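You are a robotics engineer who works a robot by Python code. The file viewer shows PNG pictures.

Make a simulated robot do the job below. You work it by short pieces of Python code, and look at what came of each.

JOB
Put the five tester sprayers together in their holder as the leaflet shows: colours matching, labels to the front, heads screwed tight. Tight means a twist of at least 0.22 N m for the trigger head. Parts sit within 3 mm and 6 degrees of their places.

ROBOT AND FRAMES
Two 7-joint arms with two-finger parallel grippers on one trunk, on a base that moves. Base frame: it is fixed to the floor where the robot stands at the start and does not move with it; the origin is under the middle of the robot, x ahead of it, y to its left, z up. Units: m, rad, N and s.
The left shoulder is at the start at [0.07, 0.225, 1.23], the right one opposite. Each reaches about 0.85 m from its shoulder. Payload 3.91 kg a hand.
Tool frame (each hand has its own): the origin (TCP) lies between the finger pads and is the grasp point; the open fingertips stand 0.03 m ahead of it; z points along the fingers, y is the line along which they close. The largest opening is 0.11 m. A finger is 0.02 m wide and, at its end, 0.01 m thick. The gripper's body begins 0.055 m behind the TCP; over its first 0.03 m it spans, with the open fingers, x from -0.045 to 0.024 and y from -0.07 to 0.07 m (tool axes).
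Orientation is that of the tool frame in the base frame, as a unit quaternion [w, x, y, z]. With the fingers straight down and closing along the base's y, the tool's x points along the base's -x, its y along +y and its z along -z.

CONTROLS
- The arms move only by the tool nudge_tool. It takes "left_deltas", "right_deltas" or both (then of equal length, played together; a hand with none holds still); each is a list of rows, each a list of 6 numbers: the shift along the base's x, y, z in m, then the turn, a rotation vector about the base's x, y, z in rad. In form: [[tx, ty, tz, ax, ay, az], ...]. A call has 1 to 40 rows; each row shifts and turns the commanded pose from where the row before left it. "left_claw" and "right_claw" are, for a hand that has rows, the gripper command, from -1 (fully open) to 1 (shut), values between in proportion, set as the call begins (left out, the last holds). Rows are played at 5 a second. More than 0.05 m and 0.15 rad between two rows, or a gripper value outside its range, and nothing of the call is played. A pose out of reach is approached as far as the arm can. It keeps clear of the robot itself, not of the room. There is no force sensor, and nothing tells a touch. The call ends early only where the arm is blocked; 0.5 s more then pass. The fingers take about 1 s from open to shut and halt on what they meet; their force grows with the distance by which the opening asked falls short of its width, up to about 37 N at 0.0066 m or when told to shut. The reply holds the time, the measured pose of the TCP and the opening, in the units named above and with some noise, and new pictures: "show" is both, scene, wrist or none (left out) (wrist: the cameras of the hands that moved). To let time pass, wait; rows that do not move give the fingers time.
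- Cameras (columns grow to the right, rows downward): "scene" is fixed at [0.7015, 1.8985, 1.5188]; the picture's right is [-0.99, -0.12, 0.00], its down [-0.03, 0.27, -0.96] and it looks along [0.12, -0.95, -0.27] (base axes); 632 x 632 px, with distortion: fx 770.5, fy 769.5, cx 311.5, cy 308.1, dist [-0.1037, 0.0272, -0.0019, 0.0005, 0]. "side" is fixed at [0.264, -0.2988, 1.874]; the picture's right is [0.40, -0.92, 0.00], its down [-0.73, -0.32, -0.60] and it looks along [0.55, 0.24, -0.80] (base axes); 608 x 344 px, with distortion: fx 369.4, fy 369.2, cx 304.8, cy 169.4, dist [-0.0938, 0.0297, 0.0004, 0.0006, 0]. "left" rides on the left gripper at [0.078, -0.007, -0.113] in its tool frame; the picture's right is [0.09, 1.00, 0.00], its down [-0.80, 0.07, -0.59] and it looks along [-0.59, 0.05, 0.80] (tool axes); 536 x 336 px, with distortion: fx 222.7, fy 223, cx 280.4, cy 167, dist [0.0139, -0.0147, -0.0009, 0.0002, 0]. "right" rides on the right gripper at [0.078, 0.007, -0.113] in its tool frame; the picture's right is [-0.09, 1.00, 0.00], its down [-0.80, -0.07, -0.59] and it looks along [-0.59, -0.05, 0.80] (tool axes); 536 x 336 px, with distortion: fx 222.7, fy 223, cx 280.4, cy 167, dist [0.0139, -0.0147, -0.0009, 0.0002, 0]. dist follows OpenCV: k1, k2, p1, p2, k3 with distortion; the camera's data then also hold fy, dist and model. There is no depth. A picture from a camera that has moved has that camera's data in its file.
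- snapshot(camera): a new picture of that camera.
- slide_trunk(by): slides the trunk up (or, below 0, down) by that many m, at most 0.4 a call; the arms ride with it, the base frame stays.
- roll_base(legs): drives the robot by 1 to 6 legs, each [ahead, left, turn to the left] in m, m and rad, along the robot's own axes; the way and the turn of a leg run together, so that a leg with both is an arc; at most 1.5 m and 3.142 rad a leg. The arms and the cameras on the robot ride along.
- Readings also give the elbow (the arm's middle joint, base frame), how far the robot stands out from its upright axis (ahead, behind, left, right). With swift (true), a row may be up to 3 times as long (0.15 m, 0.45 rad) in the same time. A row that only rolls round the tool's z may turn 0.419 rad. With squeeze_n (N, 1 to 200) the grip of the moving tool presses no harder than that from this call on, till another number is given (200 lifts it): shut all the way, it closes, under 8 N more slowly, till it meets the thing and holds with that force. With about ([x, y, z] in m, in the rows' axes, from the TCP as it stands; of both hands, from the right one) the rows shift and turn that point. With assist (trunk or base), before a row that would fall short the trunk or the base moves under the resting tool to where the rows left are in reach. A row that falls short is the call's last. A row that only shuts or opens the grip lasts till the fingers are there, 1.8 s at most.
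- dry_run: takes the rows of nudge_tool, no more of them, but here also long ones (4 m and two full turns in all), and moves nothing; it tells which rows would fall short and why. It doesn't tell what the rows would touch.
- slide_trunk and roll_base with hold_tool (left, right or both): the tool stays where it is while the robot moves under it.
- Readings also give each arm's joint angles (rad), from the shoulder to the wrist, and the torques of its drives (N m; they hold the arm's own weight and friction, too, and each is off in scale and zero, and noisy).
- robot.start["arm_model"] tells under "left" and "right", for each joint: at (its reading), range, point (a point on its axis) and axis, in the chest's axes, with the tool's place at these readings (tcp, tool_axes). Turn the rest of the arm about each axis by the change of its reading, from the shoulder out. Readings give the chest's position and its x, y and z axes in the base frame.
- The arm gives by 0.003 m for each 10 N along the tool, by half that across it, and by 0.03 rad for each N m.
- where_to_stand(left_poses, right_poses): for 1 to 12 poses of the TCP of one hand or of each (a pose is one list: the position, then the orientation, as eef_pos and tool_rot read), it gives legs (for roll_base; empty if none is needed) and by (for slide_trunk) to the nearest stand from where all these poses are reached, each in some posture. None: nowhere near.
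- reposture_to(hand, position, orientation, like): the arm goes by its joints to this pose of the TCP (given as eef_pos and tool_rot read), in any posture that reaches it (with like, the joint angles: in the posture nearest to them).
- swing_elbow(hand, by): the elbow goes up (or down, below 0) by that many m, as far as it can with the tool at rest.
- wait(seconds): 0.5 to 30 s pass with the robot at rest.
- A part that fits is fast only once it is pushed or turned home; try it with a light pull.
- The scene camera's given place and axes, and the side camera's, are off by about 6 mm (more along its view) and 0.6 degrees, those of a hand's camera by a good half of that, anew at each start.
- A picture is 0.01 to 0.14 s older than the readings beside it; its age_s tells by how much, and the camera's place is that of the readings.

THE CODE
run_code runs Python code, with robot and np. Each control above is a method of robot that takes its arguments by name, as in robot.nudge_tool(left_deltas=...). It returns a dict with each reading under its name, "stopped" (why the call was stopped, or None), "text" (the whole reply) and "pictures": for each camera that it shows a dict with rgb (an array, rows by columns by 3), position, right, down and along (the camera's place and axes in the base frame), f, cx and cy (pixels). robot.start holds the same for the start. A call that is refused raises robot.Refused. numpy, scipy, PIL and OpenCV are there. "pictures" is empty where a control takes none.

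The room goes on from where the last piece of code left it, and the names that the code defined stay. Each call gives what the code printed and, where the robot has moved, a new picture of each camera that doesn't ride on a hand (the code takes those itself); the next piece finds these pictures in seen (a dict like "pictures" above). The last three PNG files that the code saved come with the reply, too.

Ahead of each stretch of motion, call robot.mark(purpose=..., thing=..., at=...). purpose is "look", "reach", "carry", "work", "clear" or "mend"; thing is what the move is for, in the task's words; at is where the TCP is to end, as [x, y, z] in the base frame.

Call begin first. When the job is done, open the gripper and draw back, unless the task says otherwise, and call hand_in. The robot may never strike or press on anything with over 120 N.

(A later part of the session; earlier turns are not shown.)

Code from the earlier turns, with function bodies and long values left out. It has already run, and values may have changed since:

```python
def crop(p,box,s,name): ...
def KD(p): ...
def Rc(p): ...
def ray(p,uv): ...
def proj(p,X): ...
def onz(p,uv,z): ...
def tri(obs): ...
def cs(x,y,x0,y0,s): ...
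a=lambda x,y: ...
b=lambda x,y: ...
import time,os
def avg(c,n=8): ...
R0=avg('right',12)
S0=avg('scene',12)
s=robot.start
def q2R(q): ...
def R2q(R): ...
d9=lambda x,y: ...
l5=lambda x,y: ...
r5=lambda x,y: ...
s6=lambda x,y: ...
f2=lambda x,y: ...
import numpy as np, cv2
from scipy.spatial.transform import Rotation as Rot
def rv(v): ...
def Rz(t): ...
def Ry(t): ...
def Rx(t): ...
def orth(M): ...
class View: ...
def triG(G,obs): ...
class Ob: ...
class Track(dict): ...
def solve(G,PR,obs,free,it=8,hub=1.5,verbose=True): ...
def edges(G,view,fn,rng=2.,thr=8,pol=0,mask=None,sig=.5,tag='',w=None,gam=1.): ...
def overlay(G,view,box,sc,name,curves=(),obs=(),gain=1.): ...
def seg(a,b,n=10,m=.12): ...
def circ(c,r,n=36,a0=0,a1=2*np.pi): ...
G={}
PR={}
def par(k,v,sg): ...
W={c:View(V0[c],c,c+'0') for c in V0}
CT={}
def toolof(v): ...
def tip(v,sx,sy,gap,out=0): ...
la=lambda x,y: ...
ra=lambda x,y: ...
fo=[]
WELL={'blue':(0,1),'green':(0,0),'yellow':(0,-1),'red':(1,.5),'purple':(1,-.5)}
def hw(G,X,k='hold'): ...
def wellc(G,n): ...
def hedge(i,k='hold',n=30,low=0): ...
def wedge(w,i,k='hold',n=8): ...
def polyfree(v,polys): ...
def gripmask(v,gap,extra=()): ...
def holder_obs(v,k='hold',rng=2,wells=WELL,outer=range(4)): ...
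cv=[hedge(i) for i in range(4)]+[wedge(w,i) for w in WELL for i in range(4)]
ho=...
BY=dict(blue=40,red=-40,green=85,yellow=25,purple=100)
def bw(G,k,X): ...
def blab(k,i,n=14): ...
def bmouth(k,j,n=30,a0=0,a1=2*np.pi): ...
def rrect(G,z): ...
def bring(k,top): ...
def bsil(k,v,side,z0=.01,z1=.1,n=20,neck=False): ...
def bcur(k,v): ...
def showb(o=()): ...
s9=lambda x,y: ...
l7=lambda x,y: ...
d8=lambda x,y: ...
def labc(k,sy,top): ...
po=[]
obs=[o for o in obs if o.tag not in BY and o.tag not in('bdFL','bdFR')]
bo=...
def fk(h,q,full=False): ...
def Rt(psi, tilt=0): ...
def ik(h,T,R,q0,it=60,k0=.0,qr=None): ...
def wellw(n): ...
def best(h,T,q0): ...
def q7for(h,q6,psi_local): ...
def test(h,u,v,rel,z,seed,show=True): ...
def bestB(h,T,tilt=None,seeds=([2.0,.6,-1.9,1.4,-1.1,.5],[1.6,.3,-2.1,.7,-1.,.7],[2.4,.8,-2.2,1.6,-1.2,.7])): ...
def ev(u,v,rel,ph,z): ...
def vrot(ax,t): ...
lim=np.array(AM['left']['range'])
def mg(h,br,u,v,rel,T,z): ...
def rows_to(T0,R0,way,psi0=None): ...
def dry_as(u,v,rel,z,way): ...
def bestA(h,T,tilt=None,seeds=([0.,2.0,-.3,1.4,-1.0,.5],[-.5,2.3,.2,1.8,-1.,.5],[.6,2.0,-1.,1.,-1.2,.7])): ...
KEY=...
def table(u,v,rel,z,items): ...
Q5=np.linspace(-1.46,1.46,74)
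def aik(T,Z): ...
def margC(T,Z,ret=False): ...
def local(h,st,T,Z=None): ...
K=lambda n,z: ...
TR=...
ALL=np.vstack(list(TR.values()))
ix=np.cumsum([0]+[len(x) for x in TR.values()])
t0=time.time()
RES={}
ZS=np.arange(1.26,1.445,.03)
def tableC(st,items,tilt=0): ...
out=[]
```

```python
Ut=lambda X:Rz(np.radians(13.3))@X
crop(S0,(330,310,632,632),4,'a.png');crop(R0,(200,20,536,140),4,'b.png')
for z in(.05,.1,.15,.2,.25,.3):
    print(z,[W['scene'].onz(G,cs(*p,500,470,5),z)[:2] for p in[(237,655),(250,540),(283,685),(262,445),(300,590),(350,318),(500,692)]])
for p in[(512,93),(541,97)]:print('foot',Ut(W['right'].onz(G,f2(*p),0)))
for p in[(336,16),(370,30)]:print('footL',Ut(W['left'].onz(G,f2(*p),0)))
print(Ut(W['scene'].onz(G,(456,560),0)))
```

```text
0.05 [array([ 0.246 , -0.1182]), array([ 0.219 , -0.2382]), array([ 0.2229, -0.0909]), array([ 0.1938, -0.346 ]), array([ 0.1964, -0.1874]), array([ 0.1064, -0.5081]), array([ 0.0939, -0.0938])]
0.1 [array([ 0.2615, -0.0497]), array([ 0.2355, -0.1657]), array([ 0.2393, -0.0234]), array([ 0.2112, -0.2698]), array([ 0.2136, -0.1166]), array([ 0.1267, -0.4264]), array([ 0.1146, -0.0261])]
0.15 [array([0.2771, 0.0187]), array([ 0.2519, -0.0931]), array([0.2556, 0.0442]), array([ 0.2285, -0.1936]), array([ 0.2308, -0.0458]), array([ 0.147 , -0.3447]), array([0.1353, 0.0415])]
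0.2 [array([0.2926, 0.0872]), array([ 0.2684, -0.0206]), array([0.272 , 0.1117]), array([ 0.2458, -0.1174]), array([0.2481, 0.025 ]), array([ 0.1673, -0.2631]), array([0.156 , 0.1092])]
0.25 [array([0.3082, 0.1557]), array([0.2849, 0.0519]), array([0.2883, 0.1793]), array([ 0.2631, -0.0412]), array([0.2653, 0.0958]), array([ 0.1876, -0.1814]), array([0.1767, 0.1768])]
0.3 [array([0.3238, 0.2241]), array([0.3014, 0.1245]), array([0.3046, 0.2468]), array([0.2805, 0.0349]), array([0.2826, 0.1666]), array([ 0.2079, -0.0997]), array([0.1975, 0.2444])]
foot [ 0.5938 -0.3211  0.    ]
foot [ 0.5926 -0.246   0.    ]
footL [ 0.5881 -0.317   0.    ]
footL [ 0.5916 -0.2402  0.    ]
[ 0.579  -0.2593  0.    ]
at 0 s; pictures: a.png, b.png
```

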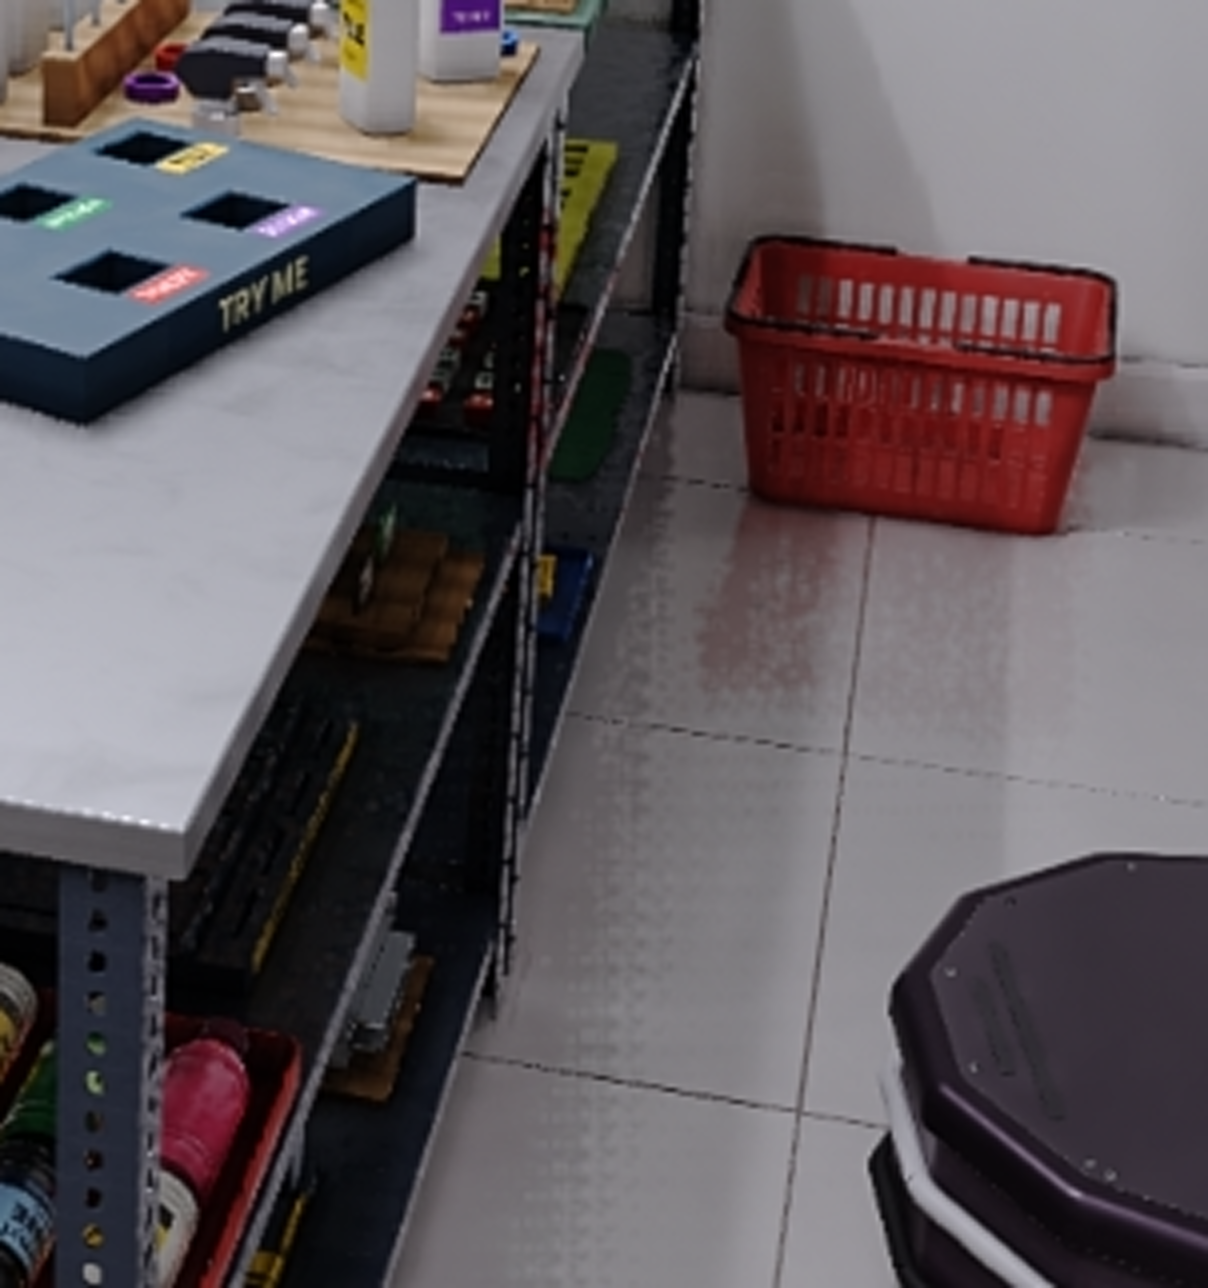

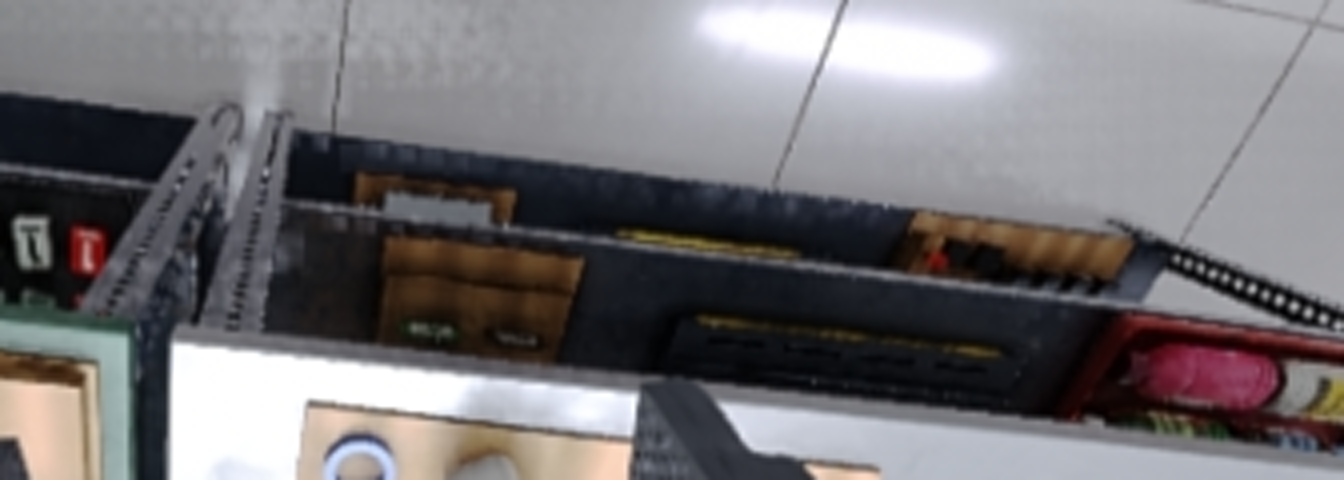

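```python
lib2=r'''
D=np.radians
def Rp(p): return Rz(p[3])@Ry(-p[4])@Rx(p[5])@np.diag([-1.,1,-1])
def pR(T,R,psi0):
    e=Rot.from_matrix(R@np.diag([-1.,1,-1])).as_euler('ZYX');e[0]+=2*np.pi*np.round((psi0-e[0])/(2*np.pi))
    return np.r_[T,e[0],-e[1],e[2]]
def P6(T,psi,tilt=0,roll=0): return np.r_[np.array(T,float),psi,tilt,roll]
def mkpath(p0,way,win=3,wstep=.135):
    """way: list of (pose6, metres per row); corners are rounded, start and end eased"""
    ps=[np.array(p0,float)];ts=[0.]
    for p,v in way:
        p=np.array(p,float);d=p-ps[-1];ts.append(ts[-1]+max(np.linalg.norm(d[:3])/v,np.linalg.norm(d[3:])/wstep,1e-3));ps.append(p)
    ps=np.array(ps);ts=np.array(ts);n=max(1,int(np.ceil(ts[-1]+win-1-1e-6)));ts=ts*(n-win+1)/ts[-1] if n-win+1>0 else ts
    out=[]
    for i in range(n+1):
        tt=i-np.linspace(0,win-1,25) if win>1 else np.array([i])
        out.append([np.interp(tt,ts,ps[:,k]).mean() for k in range(6)])
    out=np.array(out);out[0]=ps[0];out[-1]=ps[-1];return out
def torows(path):
    return [[float(x) for x in np.r_[b[:3]-a[:3],Rot.from_matrix(Rp(b)@Rp(a).T).as_rotvec()]] for a,b in zip(path[:-1],path[1:])]
def boxpts(x,y,z,st=.005):
    g=[np.linspace(a,b,max(2,int(abs(b-a)/st)+2)) for a,b in(x,y,z)];X=np.stack(np.meshgrid(*g,indexing='ij'),-1)
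    m=np.ones(X.shape[:3],bool);m[1:-1,1:-1,1:-1]=False;return X[m]
_body=np.vstack([boxpts((-.026,.026),(-.07,.07),(-.115,-.055),.008),boxpts((-.047,-.026),(-.03,.03),(-.112,-.068),.008),boxpts((.066,.106),(-.025,.015),(-.14,-.098),.008),boxpts((-.035,.035),(-.035,.035),(-.15,-.115),.01),boxpts((-.05,.05),(-.05,.05),(-.23,-.15),.012)])
def grip_pts(gap):
    f=[]
    for s_ in(-1,1):
        f+=[boxpts((-.0105,.0105),(s_*gap/2,s_*(gap/2+.0105)),(.003,.031)),boxpts((-.011,.011),(s_*gap/2,s_*(gap/2+.017)),(-.044,.003)),boxpts((-.013,.013),(s_*gap/2,s_*(gap/2+.02)),(-.055,-.044))]
    return np.vstack(f+[_body])
def sdbox(X,c,yaw,h):
    q=np.abs((X-c)@Rz(yaw))-h;return np.linalg.norm(np.maximum(q,0),axis=-1)+np.minimum(q.max(-1),0)
def sdcyl(X,c,r,z0,z1):
    q=np.stack([np.hypot(X[...,0]-c[0],X[...,1]-c[1])-r,np.abs(X[...,2]-(z0+z1)/2)-(z1-z0)/2],-1);return np.linalg.norm(np.maximum(q,0),axis=-1)+np.minimum(q.max(-1),0)
OB={}
def ob_bottle(n,p,z=.864,top=.152):
    OB['B'+n]=lambda X:np.minimum(sdbox(X,np.r_[p[:2],z+.059],p[2],[.02,.027,.059]),sdcyl(X,p,.0125 if top<.16 else .018,z,z+top))
def clear(path,gap,held=None,skip=(),lim=.03):
    pts=grip_pts(gap)
    pp=np.vstack([(path[:-1]+path[1:])/2,path]);o={}
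    for nm,Q in(('',pts),('*',held)):
        if Q is None:continue
        X=np.array([Q@Rp(p).T+p[:3] for p in pp])
        for k,f in OB.items():
            if k in skip or nm+k in skip:continue
            d=f(X).min()
            if d<lim:o[nm+k]=round(float(d)*1000)
    return o
'''
open('lib2.py','w').write(lib2);exec(lib2)
BA=np.radians(-12.7);Bd=lambda u,v:(Rz(np.radians(-12.6))@[u,v,0])[:2]
for n in BY:ob_bottle(n,G['b_'+n].copy())
TUBE=[np.array(x) for x in[(.862,-.1168),(.848,-.1778),(.8341,-.2395),(.8199,-.3012),(.8062,-.3627)]]
for i,t_ in enumerate(TUBE):OB['T%d'%i]=lambda X,c=t_:np.minimum(sdcyl(X,c,.004,.9,1.019),sdcyl(X,c,.012,.998,1.009))
OB['rack']=lambda X:sdbox(X,np.r_[TUBE[2],.89],BA,[.013,.148,.026])
HEAD=[Bd(.76,.0757-.063*i) for i in range(5)]
for i,t_ in enumerate(HEAD):OB['H%d'%i]=lambda X,c=t_:np.minimum(sdcyl(X,c,.018,.86,.89),sdbox(X,np.r_[c+Rz(BA)[:2,0]*-.01,.912],BA,[.042,.012,.026]))
OB['holder']=lambda X:sdbox(X,np.r_[G['hold'][:2],.878],G['hold'][2],[.105,.18,.019])
OB['board']=lambda X:X[...,2]-.864
PSI=G['hold'][2]
def emu(st,path):
    u,v,rel,z=st;B=Rz(np.radians(-13.3))@[u,v,0];hd=np.radians(-13.3+rel);Rb=Rz(hd)
    q=np.array(path);q[:,:3]=(q[:,:3]-[B[0],B[1],z-1.23])@Rb;q[:,3]-=hd
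    q=np.vstack([P6([.507,.0746,1.1628],0),q]);qq=[q[0]]
    for a_,b_ in zip(q[:-1],q[1:]):
        n=int(abs(b_[3]-a_[3])/2.5)+1;qq+=[a_+(b_-a_)*(i+1)/n for i in range(n)]
    return robot.dry_run(left_deltas=torows(np.array(qq)))['text']
def bseq(n,up):
    p=G['b_'+n];w=wellw(n);ps=p[2]-np.pi
    return [P6([*p[:2],1.08],ps),P6([*p[:2],.975],ps),P6([*p[:2],up],ps),P6([*w[:2],1.035],PSI),P6([*w[:2],.975],PSI),P6([*w[:2],1.07],PSI)]
for z in(1.32,1.35,1.38):
    print(z,emu((.278,-.07,-5,z),bseq('blue',1.04)+bseq('yellow',1.07)+bseq('purple',1.04)))
```

```text
1.32 left hand would fall short: row 18 (row 18: joint 3, 5 at its end (1 is at the shoulder); short by 0.025 m and 0.0 rad; another posture of the arm reaches the last pose; with assist the robot looks for a place from which the rows are in reach)
1.35 every row is in reach
1.38 every row is in reach
at 0 s; pictures: scene, side
```

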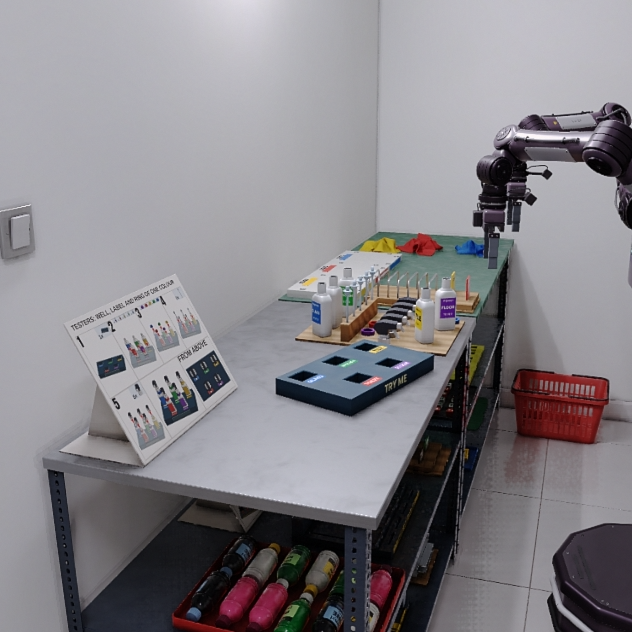

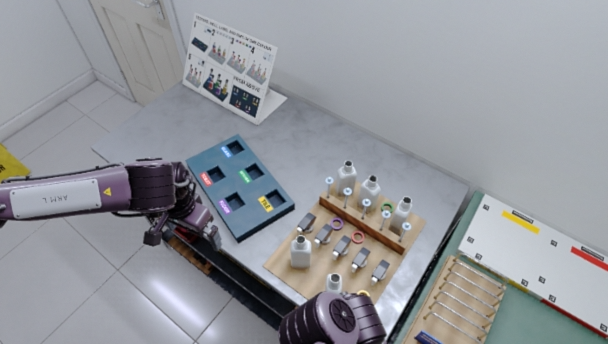

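```python
LOG=[];VW={};nview=[0]
def snap(c='left',n=6):
    p=avg(c,n);nview[0]+=1;v=View(p,c,'%s%d'%(c,nview[0]));VW[v.name]=v;return v
def state(r,quiet=False):
    global ST
    ST=r;v=View(robot.snapshot(camera='left')['pictures']['left'],'left','x');R,t=toolof(v)
    LOG.append((r['time'],np.array(r['left_eef_pos']),q2R(r['left_tool_rot']),t,R))
    if not quiet:
        print('t',r['time'],'stop',r['stopped'],'gap',r['left_finger_gap'],'q',r['left_joint angles'],'tq',r['left_joint torques'],'chest',r['chest position'])
        print('   cam-tcp',t,'read-cam',(np.array(r['left_eef_pos'])-t)*1000,Rot.from_matrix(q2R(r['left_tool_rot'])@R.T).as_rotvec()*1000)
    return R,t
def leg_to(u,v,rel,cur):
    B=Rz(D(-13.3))@[u,v,0];th=D(-13.3+rel)-cur[2];d=Rz(-cur[2]-th/2)@(B-[cur[0],cur[1],0])
    if abs(th)>1e-6:d*=th/2/np.sin(th/2)
    return [float(d[0]),float(d[1]),float(th)],B
leg,B=leg_to(.277,-.07,-5,s['robot x, y, heading']);print(leg,B)
robot.mark(purpose='reach',thing='blue bottle',at=[.935,-.1485,.975])
r=robot.roll_base(legs=[leg]);print(r['text']);state(r)
L1=snap();R1=snap('right')
r=robot.slide_trunk(by=.13,hold_tool='left');print(r['text']);R,t=state(r)
L2=snap();R2=snap('right')
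crop(L2.rgb,(0,0,536,336),2.5,'a.png');crop(R1.rgb,(0,0,536,336),2.5,'b.png')
```

```text
[0.2726274341160332, -0.08861534225049142, -0.3173952531149623] [ 0.2535 -0.1318  0.    ]
time: 3.0
left_eef_pos: [0.7637, -0.2128, 1.1614]
left_tool_rot: [-0.001, 0.154, 0.988, 0.001]
left_finger_gap: 0.1098
left_joint angles: [2.306, 0.267, -2.0, 1.468, -1.463, 0.716, 2.655]
left_joint torques: [17.97, 1.92, 6.04, -6.55, 0.02, -0.04, -0.01]
left_elbow: [0.625, 0.0534, 1.4202]
right_eef_pos: [0.549, -0.5519, 1.1832]
right_tool_rot: [-0.001, 0.155, 0.988, 0.001]
right_finger_gap: 0.11
right_joint angles: [-0.155, 2.384, 0.466, 1.974, -1.382, 0.812, 2.321]
right_joint torques: [9.87, 6.03, 5.23, -6.99, -0.12, 0.04, 0.08]
right_elbow: [0.2447, -0.5731, 1.4489]
trunk travel left (down, up): [-0.725, 0.215]
robot x, y, heading: [0.2604, -0.1321, -0.307]
stands out: [0.558, 0.265, 0.361, 0.507]
chest position: [0.2631, -0.1329, 1.2301]
chest axes: [[0.9525, -0.3044, -0.004], [0.3045, 0.9525, 0.0012], [0.0034, -0.0023, 1.0]]
t 3.0 stop None gap 0.1098 q [2.306, 0.267, -2.0, 1.468, -1.463, 0.716, 2.655] tq [17.97, 1.92, 6.04, -6.55, 0.02, -0.04, -0.01] chest [0.2631, -0.1329, 1.2301]
   cam-tcp [ 0.7634 -0.2137  1.1618] read-cam [ 0.2738  0.9151 -0.4063] [-0.372   1.0303  1.8929]
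time: 5.6
left_eef_pos: [0.7642, -0.2123, 1.1619]
left_tool_rot: [-0.001, 0.154, 0.988, 0.001]
left_finger_gap: 0.1098
left_joint angles: [2.073, 0.323, -2.046, 1.607, -1.251, 0.461, 2.815]
left_joint torques: [18.8, 0.22, 7.04, -4.88, -0.01, 0.11, -0.06]
left_elbow: [0.6643, 0.059, 1.492]
right_eef_pos: [0.5494, -0.5523, 1.3109]
right_tool_rot: [-0.001, 0.155, 0.988, 0.001]
right_finger_gap: 0.11
right_joint angles: [-0.155, 2.379, 0.466, 1.977, -1.382, 0.808, 2.323]
right_joint torques: [9.79, 7.43, 5.11, -7.81, -0.1, 0.09, -0.03]
right_elbow: [0.2465, -0.574, 1.5746]
trunk travel left (down, up): [-0.855, 0.085]
robot x, y, heading: [0.2604, -0.1321, -0.307]
stands out: [0.555, 0.265, 0.376, 0.508]
chest position: [0.2633, -0.1347, 1.3607]
chest axes: [[0.9525, -0.3044, -0.0039], [0.3044, 0.9525, 0.001], [0.0034, -0.0022, 1.0]]
t 5.6 stop None gap 0.1098 q [2.073, 0.323, -2.046, 1.607, -1.251, 0.461, 2.815] tq [18.8, 0.22, 7.04, -4.88, -0.01, 0.11, -0.06] chest [0.2633, -0.1347, 1.3607]
   cam-tcp [ 0.7647 -0.2139  1.1612] read-cam [-0.4652  1.64    0.711 ] [-0.2715  2.0901  0.7587]
at 6 s; pictures: scene, side, a.png, b.png
```

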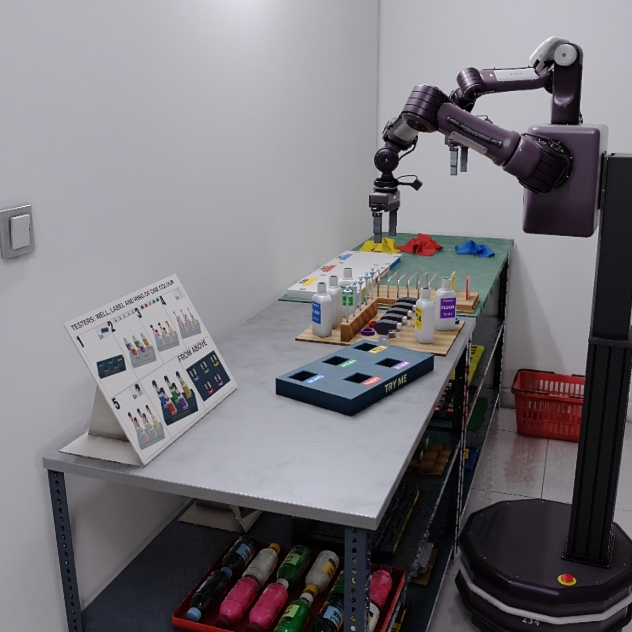

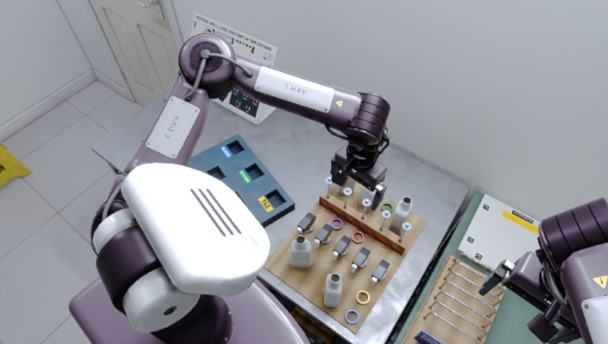

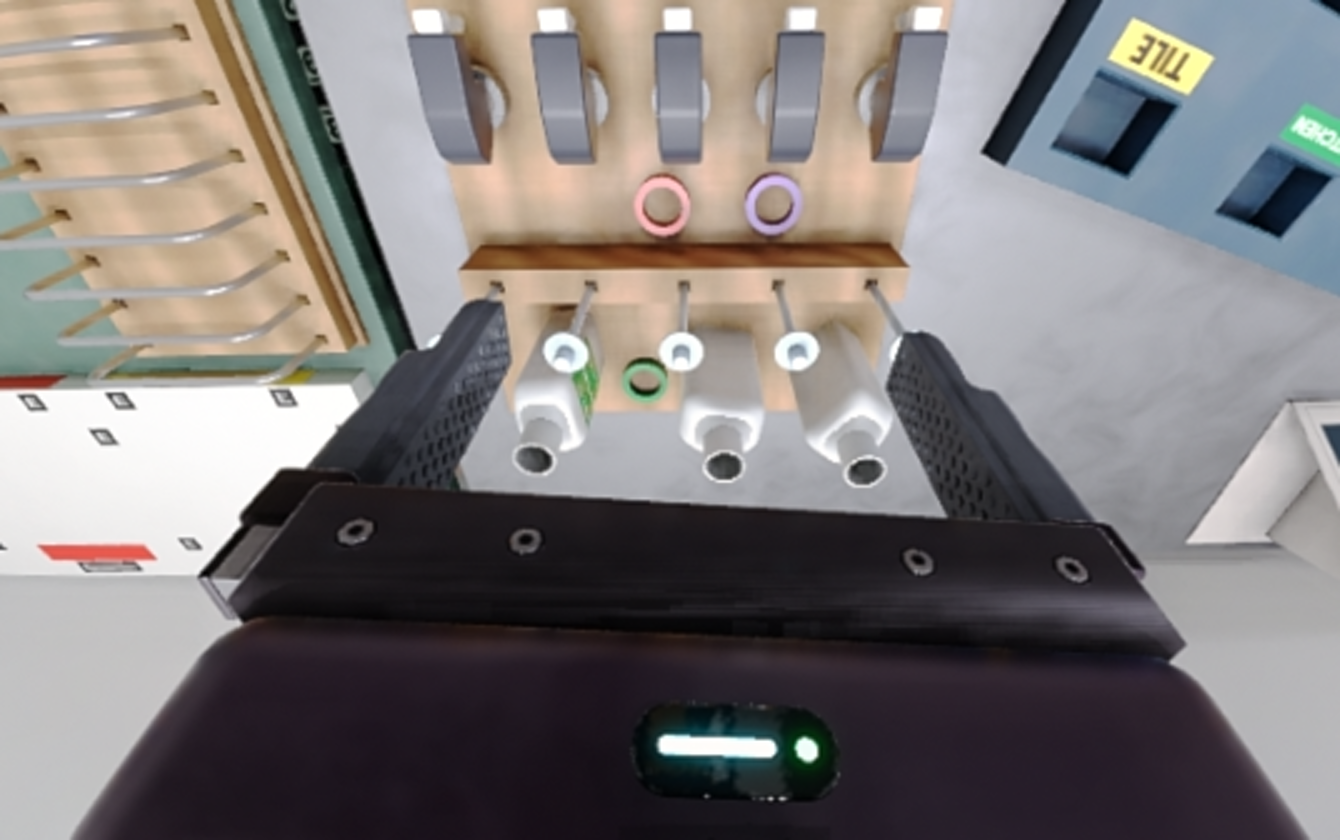

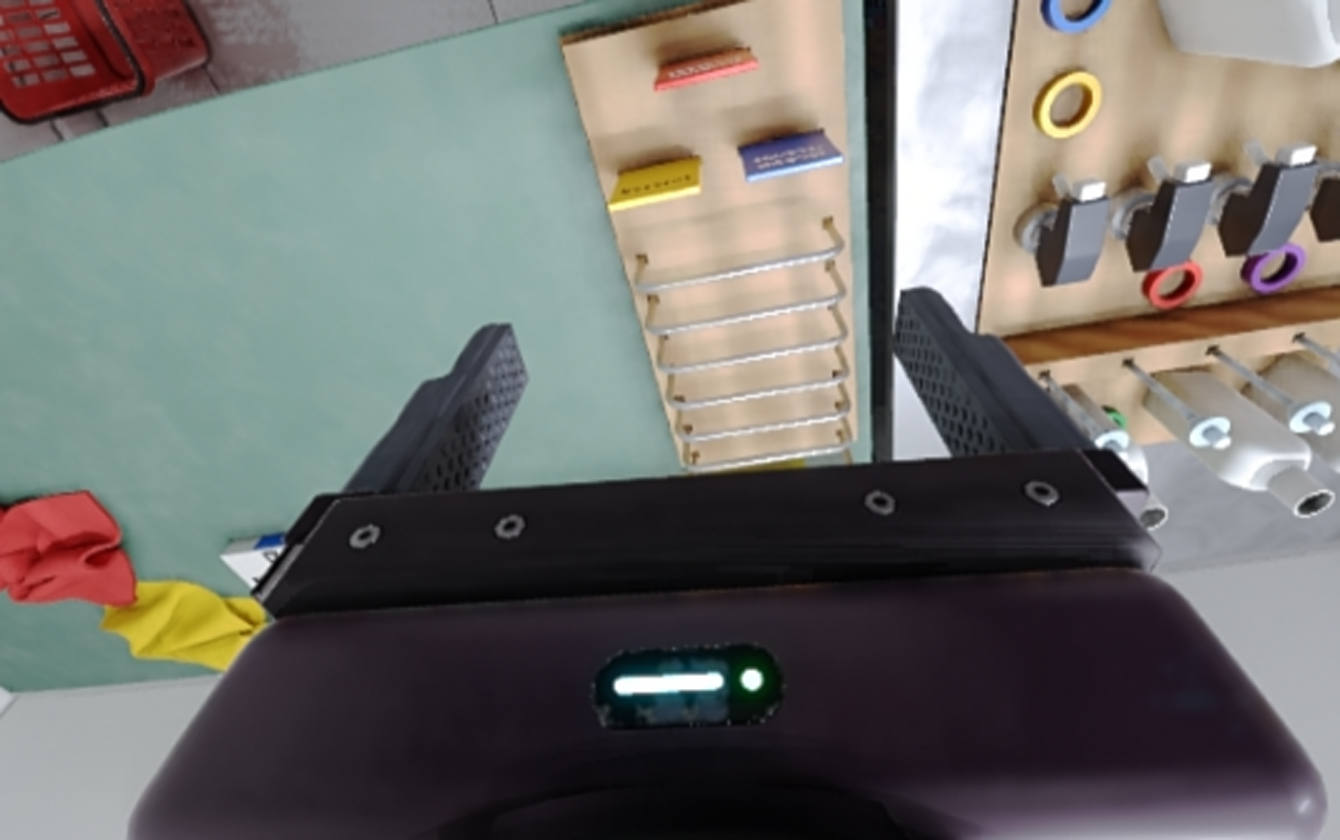

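```python
def addview(v,gap=.11,sg=(.0005,.001)):
    if v.cam in CT:
        par('v_'+v.name,np.zeros(6),[sg[0]]*3+[sg[1]]*3);gripmask(v,gap)
for v in(L1,L2,R1,R2):addview(v)
for c in CT:par('v_'+W[c].name,np.zeros(6),[.0005]*3+[.001]*3)
G['b_red'][2]=D(-15);PR['b_red']=(G['b_red'].copy(),np.array([.01,.01,.5]))
overlay(G,L2,(170,100,380,200),7,'a.png',sum([bcur('b_'+n,L2) for n in('blue','red','green')],[]))
overlay(G,L2,(380,0,536,130),7,'b.png',cv)
crop(R1.rgb,(390,0,536,220),6,'c.png')
```

```text
at 6 s; pictures: a.png, b.png, c.png
```

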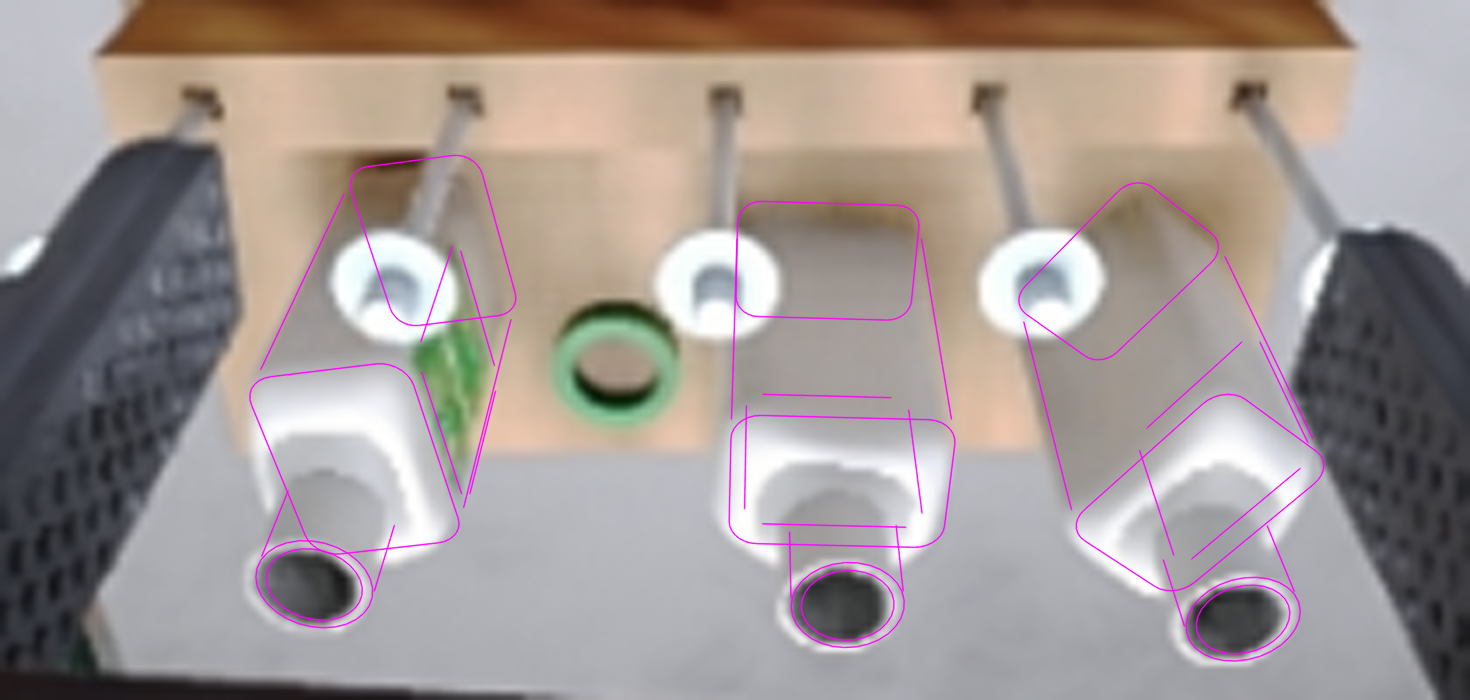

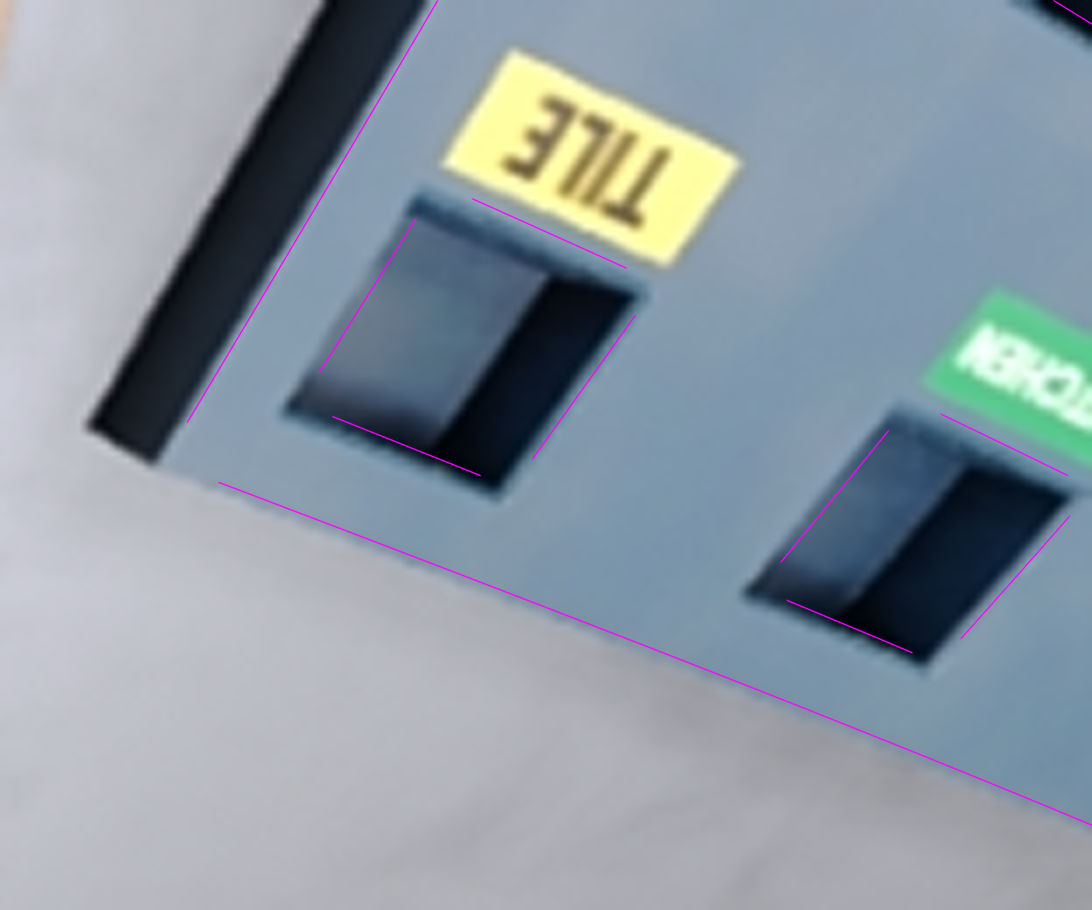

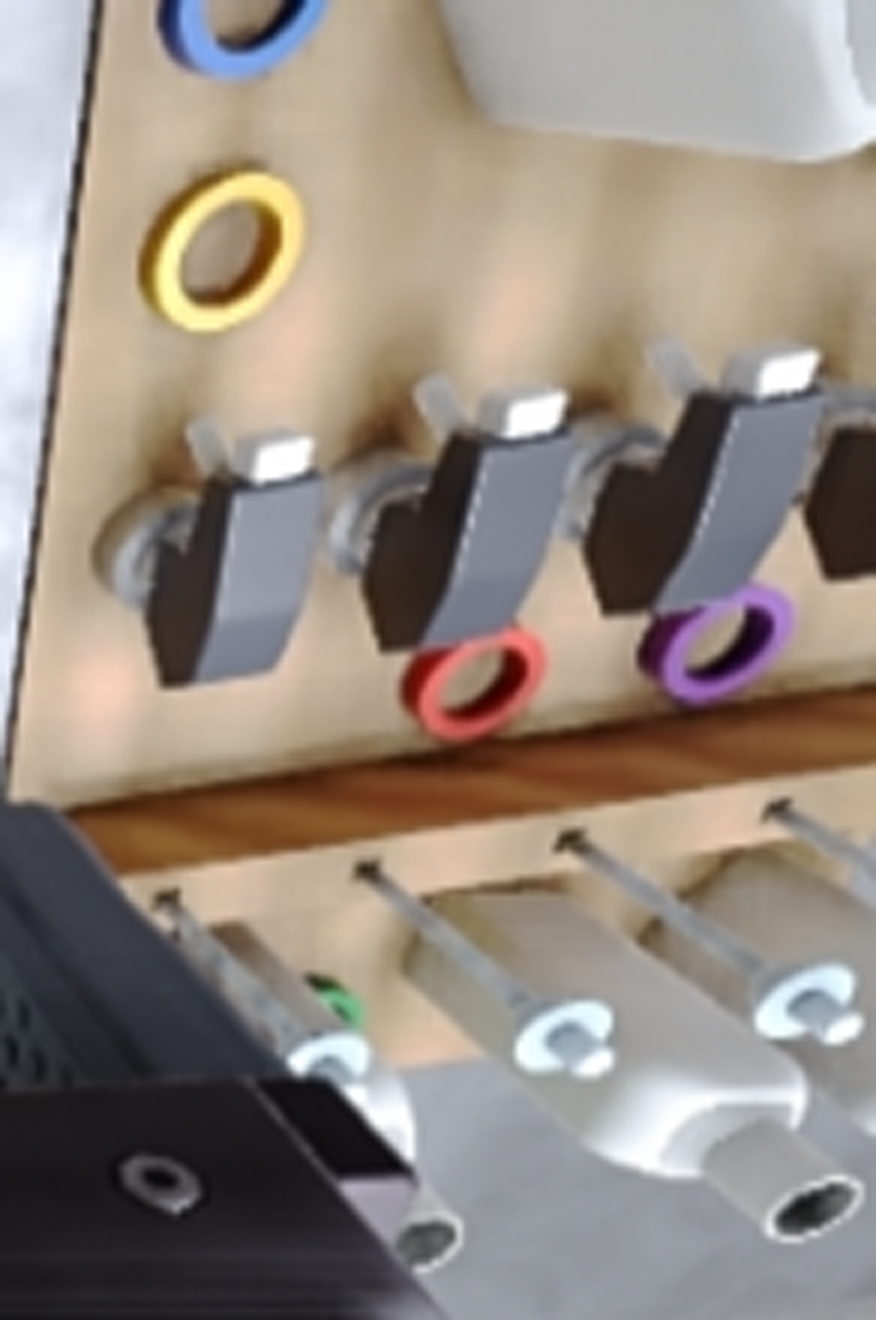

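```python
par('strip',[-.0275,-.0495,.031],.004)
def sedge(w,i,k='hold',n=10):
    def fn(G):
        u0,u1,hv=G['strip'];C=[(u0,hv,0),(u1,hv,0),(u1,-hv,0),(u0,-hv,0)]
        return hw(G,wellc(G,w)+seg(C[i],C[(i+1)%4],n if i%2 else 4,.12 if i%2 else .25),k)
    return fn
def strip_obs(v,k='hold',rng=2,wells=WELL):
    return sum([edges(G,v,sedge(w,i,k),rng=rng,tag='s'+w+str(i),sig=.3) for w in wells for i in range(4)],[])
par('ring',[.0128,.018,.010],.003)
RP=dict(purple=(.807,-.171),red=(.792,-.245),green=(.926,-.297),blue=(.5636,-.308),yellow=(.625,-.318))
for n in RP:par('r_'+n,RP[n],.01)
def rtop(n,j,m=30):return lambda G:circ([*G['r_'+n],G['bz'][0]+G['ring'][2]],G['ring'][j],m)
def ring_obs(v,n,rng=1.5):return sum([edges(G,v,rtop(n,j),rng=rng,tag='r%s%d'%(n,j),sig=.35) for j in(0,1)],[])
l7b=lambda x,y:cs(x,y,170,100,7);r6=lambda x,y:cs(x,y,390,0,6)
po2=[]
for n,v,uv in(('green',L2,l7b(311,585)),('red',L2,l7b(838,606)),('blue',L2,l7b(1233,621)),('red',R1,r6(813,1208))):
    po2.append(Ob(v,lambda G,n=n:bw(G,'b_'+n,[[0,0,G['bh'][2]]]),uv,sig=.4,tag='m'+n))
for n,v,uv in(('green',L2,l7b(615,371)),('red',L2,cs(662,207,0,0,2.5)),('purple',L2,cs(774,205,0,0,2.5)),('yellow',R1,r6(230,252)),('red',R1,r6(481,683)),('purple',R1,r6(727,645)),('blue',W['right'],r5(249,191)),('yellow',W['right'],r5(237,309)),('blue',W['left'],l5(268,241))):
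    po2.append(Ob(v,lambda G,n=n:np.r_[G['r_'+n],G['bz'][0]+G['ring'][2]],uv,sig=.5,tag='rc'+n))
hs=[(380,562),(440,508),(497,455),(552,403),(602,356)];hd_=[(383,377),(518,460),(660,546),(807,635),(958,728)];hl=[(1248,95),(989,97),(725,99),(464,101),(202,101)];hr=[None,(777,807),(570,841),(369,871),(166,899)]
par('rackz',.915,.01)
for i in range(5):
    par('hole%d'%i,TUBE[i],.01);f=lambda G,i=i:np.r_[G['hole%d'%i],G['rackz']]
    po2+=[Ob(W['scene'],f,s9(*hs[i]),sig=.5),Ob(W['side'],f,d8(*hd_[i]),sig=.5),Ob(L2,f,l7b(*hl[i]),sig=.5)]+([Ob(R1,f,r6(*hr[i]),sig=.5)] if hr[i] else [])
bo=[o for o in bo if not(o.tag=='silred')]
base=obs+fo+po+po2
solve(G,PR,base+ho+bo,list(G),verbose=False)
for it in range(2):
    rr=[1.5,1][it];o2=[]
    for v in list(W.values())+[L1,L2,R2]:o2+=strip_obs(v,rng=rr)
    for v in(L1,L2,R2):o2+=holder_obs(v,rng=rr,wells=())
    for v in(L1,L2):
        for n in('blue','red','green'):
            o2+=edges(G,v,bmouth('b_'+n,0),rng=rr,tag='mo'+n,sig=.3)
            for sd in(-1,1):o2+=edges(G,v,bsil('b_'+n,v,sd,.03,.1),rng=rr,thr=6,tag='sil'+n,sig=.4)
        for n in('green','red','purple'):o2+=ring_obs(v,n,rr)
    o2+=edges(G,R1,bmouth('b_red',0),rng=rr,tag='mo',sig=.3)
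    for sd in(-1,1):o2+=edges(G,R1,bsil('b_red',R1,sd,.03,.1),rng=2,thr=6,tag='silred',sig=.4)
    for v,ns in((R1,('yellow','red','purple')),(R2,('yellow','red','purple','blue')),(W['right'],('blue','yellow')),(W['left'],('blue',))):
        for n in ns:o2+=ring_obs(v,n,rr)
    SD=solve(G,PR,base+ho+bo+o2,list(G),verbose=False)
def show(keys=None):
    for k in G:
        if (keys is None and not k.startswith('p_')) or (keys and any(k.startswith(x) for x in keys)):print(k,G[k],SD.get(k))
show()
overlay(G,L2,(170,50,380,200),7,'a.png',sum([bcur('b_'+n,L2) for n in('blue','red','green')],[])+[rtop(n,j) for n in RP for j in(0,1)],o2)
overlay(G,L2,(380,0,536,130),7,'b.png',cv+[sedge(w,i) for w in WELL for i in range(4)],o2)
overlay(G,R1,(390,0,536,220),6,'c.png',bcur('b_red',R1)+[rtop(n,j) for n in RP for j in(0,1)],o2)
```

```text
cam_scene [-0.0086 -0.0015  0.0013 -0.0049 -0.002  -0.0057] [0.0023 0.0018 0.0028 0.0008 0.0011 0.0007]
cam_side [ 0.0013 -0.004  -0.0046  0.0047 -0.0015  0.0024] [0.0014 0.0017 0.0012 0.0015 0.0013 0.0011]
cam_left [ 0.0004 -0.0028  0.002   0.0041  0.0026 -0.0069] [0.0004 0.0007 0.0009 0.0012 0.0011 0.001 ]
cam_right [ 0.0002  0.0016 -0.0005  0.0003  0.0038 -0.0065] [0.0004 0.0007 0.0009 0.0012 0.001  0.001 ]
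fing [0.0095 0.03  ] [0.0001 0.0009]
hold [ 0.8117  0.1798 -0.5339] [0.0006 0.0005 0.0011]
hz [0.8974] [0.001]
hdim [0.1043 0.1798 0.038 ] [0.0001 0.0003 0.01  ]
wrow [ 0.0654 -0.0458  0.1296] [0.0005 0.0005 0.0002]
wdim [0.0215 0.0287] [0.0005 0.0001]
bz [0.8648] [0.0013]
bdim [0.019  0.0264 0.0068] [0.0001 0.0002 0.0006]
bh [0.108  0.124  0.1517] [0.01   0.01   0.0008]
neck [0.0103 0.0123] [0.     0.0001]
lab [0.0226 0.0415 0.0996] [0.0001 0.0008 0.0008]
b_blue [ 0.9337 -0.149   0.6777] [0.0007 0.0005 0.0125]
b_red [ 0.9097 -0.232  -0.2973] [0.0007 0.0005 0.0174]
b_green [ 0.8776 -0.3422  1.433 ] [0.0007 0.0005 0.0124]
b_yellow [ 0.6503 -0.12    0.3742] [0.0004 0.0004 0.0103]
b_purple [ 0.5906 -0.2384  1.9081] [0.0004 0.0003 0.0051]
v_left1 [-0.0001  0.0003  0.0003  0.0003 -0.0003  0.0004] [0.0004 0.0004 0.0003 0.0008 0.0007 0.0006]
v_left3 [ 0.0006 -0.0005 -0.0007 -0.0011 -0.0004 -0.    ] [0.0004 0.0004 0.0003 0.0008 0.0007 0.0006]
v_right2 [ 0.0004  0.0003 -0.0002  0.0003 -0.0008 -0.    ] [0.0004 0.0004 0.0004 0.0008 0.0007 0.0008]
v_right4 [-0.0002 -0.0001 -0.0002 -0.0004  0.0001 -0.0003] [0.0004 0.0004 0.0004 0.0008 0.0007 0.0008]
v_left0 [-0.0005  0.0001  0.0005  0.0009  0.0008 -0.0006] [0.0004 0.0004 0.0004 0.0008 0.0008 0.0007]
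v_right0 [-0.0002 -0.0002  0.0004  0.0001  0.0008  0.0002] [0.0004 0.0004 0.0004 0.0008 0.0008 0.0008]
strip [-0.0283 -0.0462  0.029 ] [0.0005 0.0006 0.0001]
ring [0.0133 0.019  0.0134] [0.     0.     0.0008]
r_purple [ 0.806  -0.1709] [0.0006 0.0004]
r_red [ 0.7896 -0.2455] [0.0006 0.0004]
r_green [ 0.9241 -0.2981] [0.0008 0.0005]
r_blue [ 0.5625 -0.3084] [0.0004 0.0003]
r_yellow [ 0.6225 -0.3184] [0.0005 0.0003]
rackz [0.916] [0.0011]
hole0 [ 0.8603 -0.1174] [0.001  0.0008]
hole1 [ 0.8462 -0.1781] [0.0009 0.0007]
hole2 [ 0.8325 -0.24  ] [0.0009 0.0007]
hole3 [ 0.8185 -0.301 ] [0.0009 0.0007]
hole4 [ 0.8043 -0.3625] [0.0009 0.0007]
at 6 s; pictures: a.png, b.png, c.png
```

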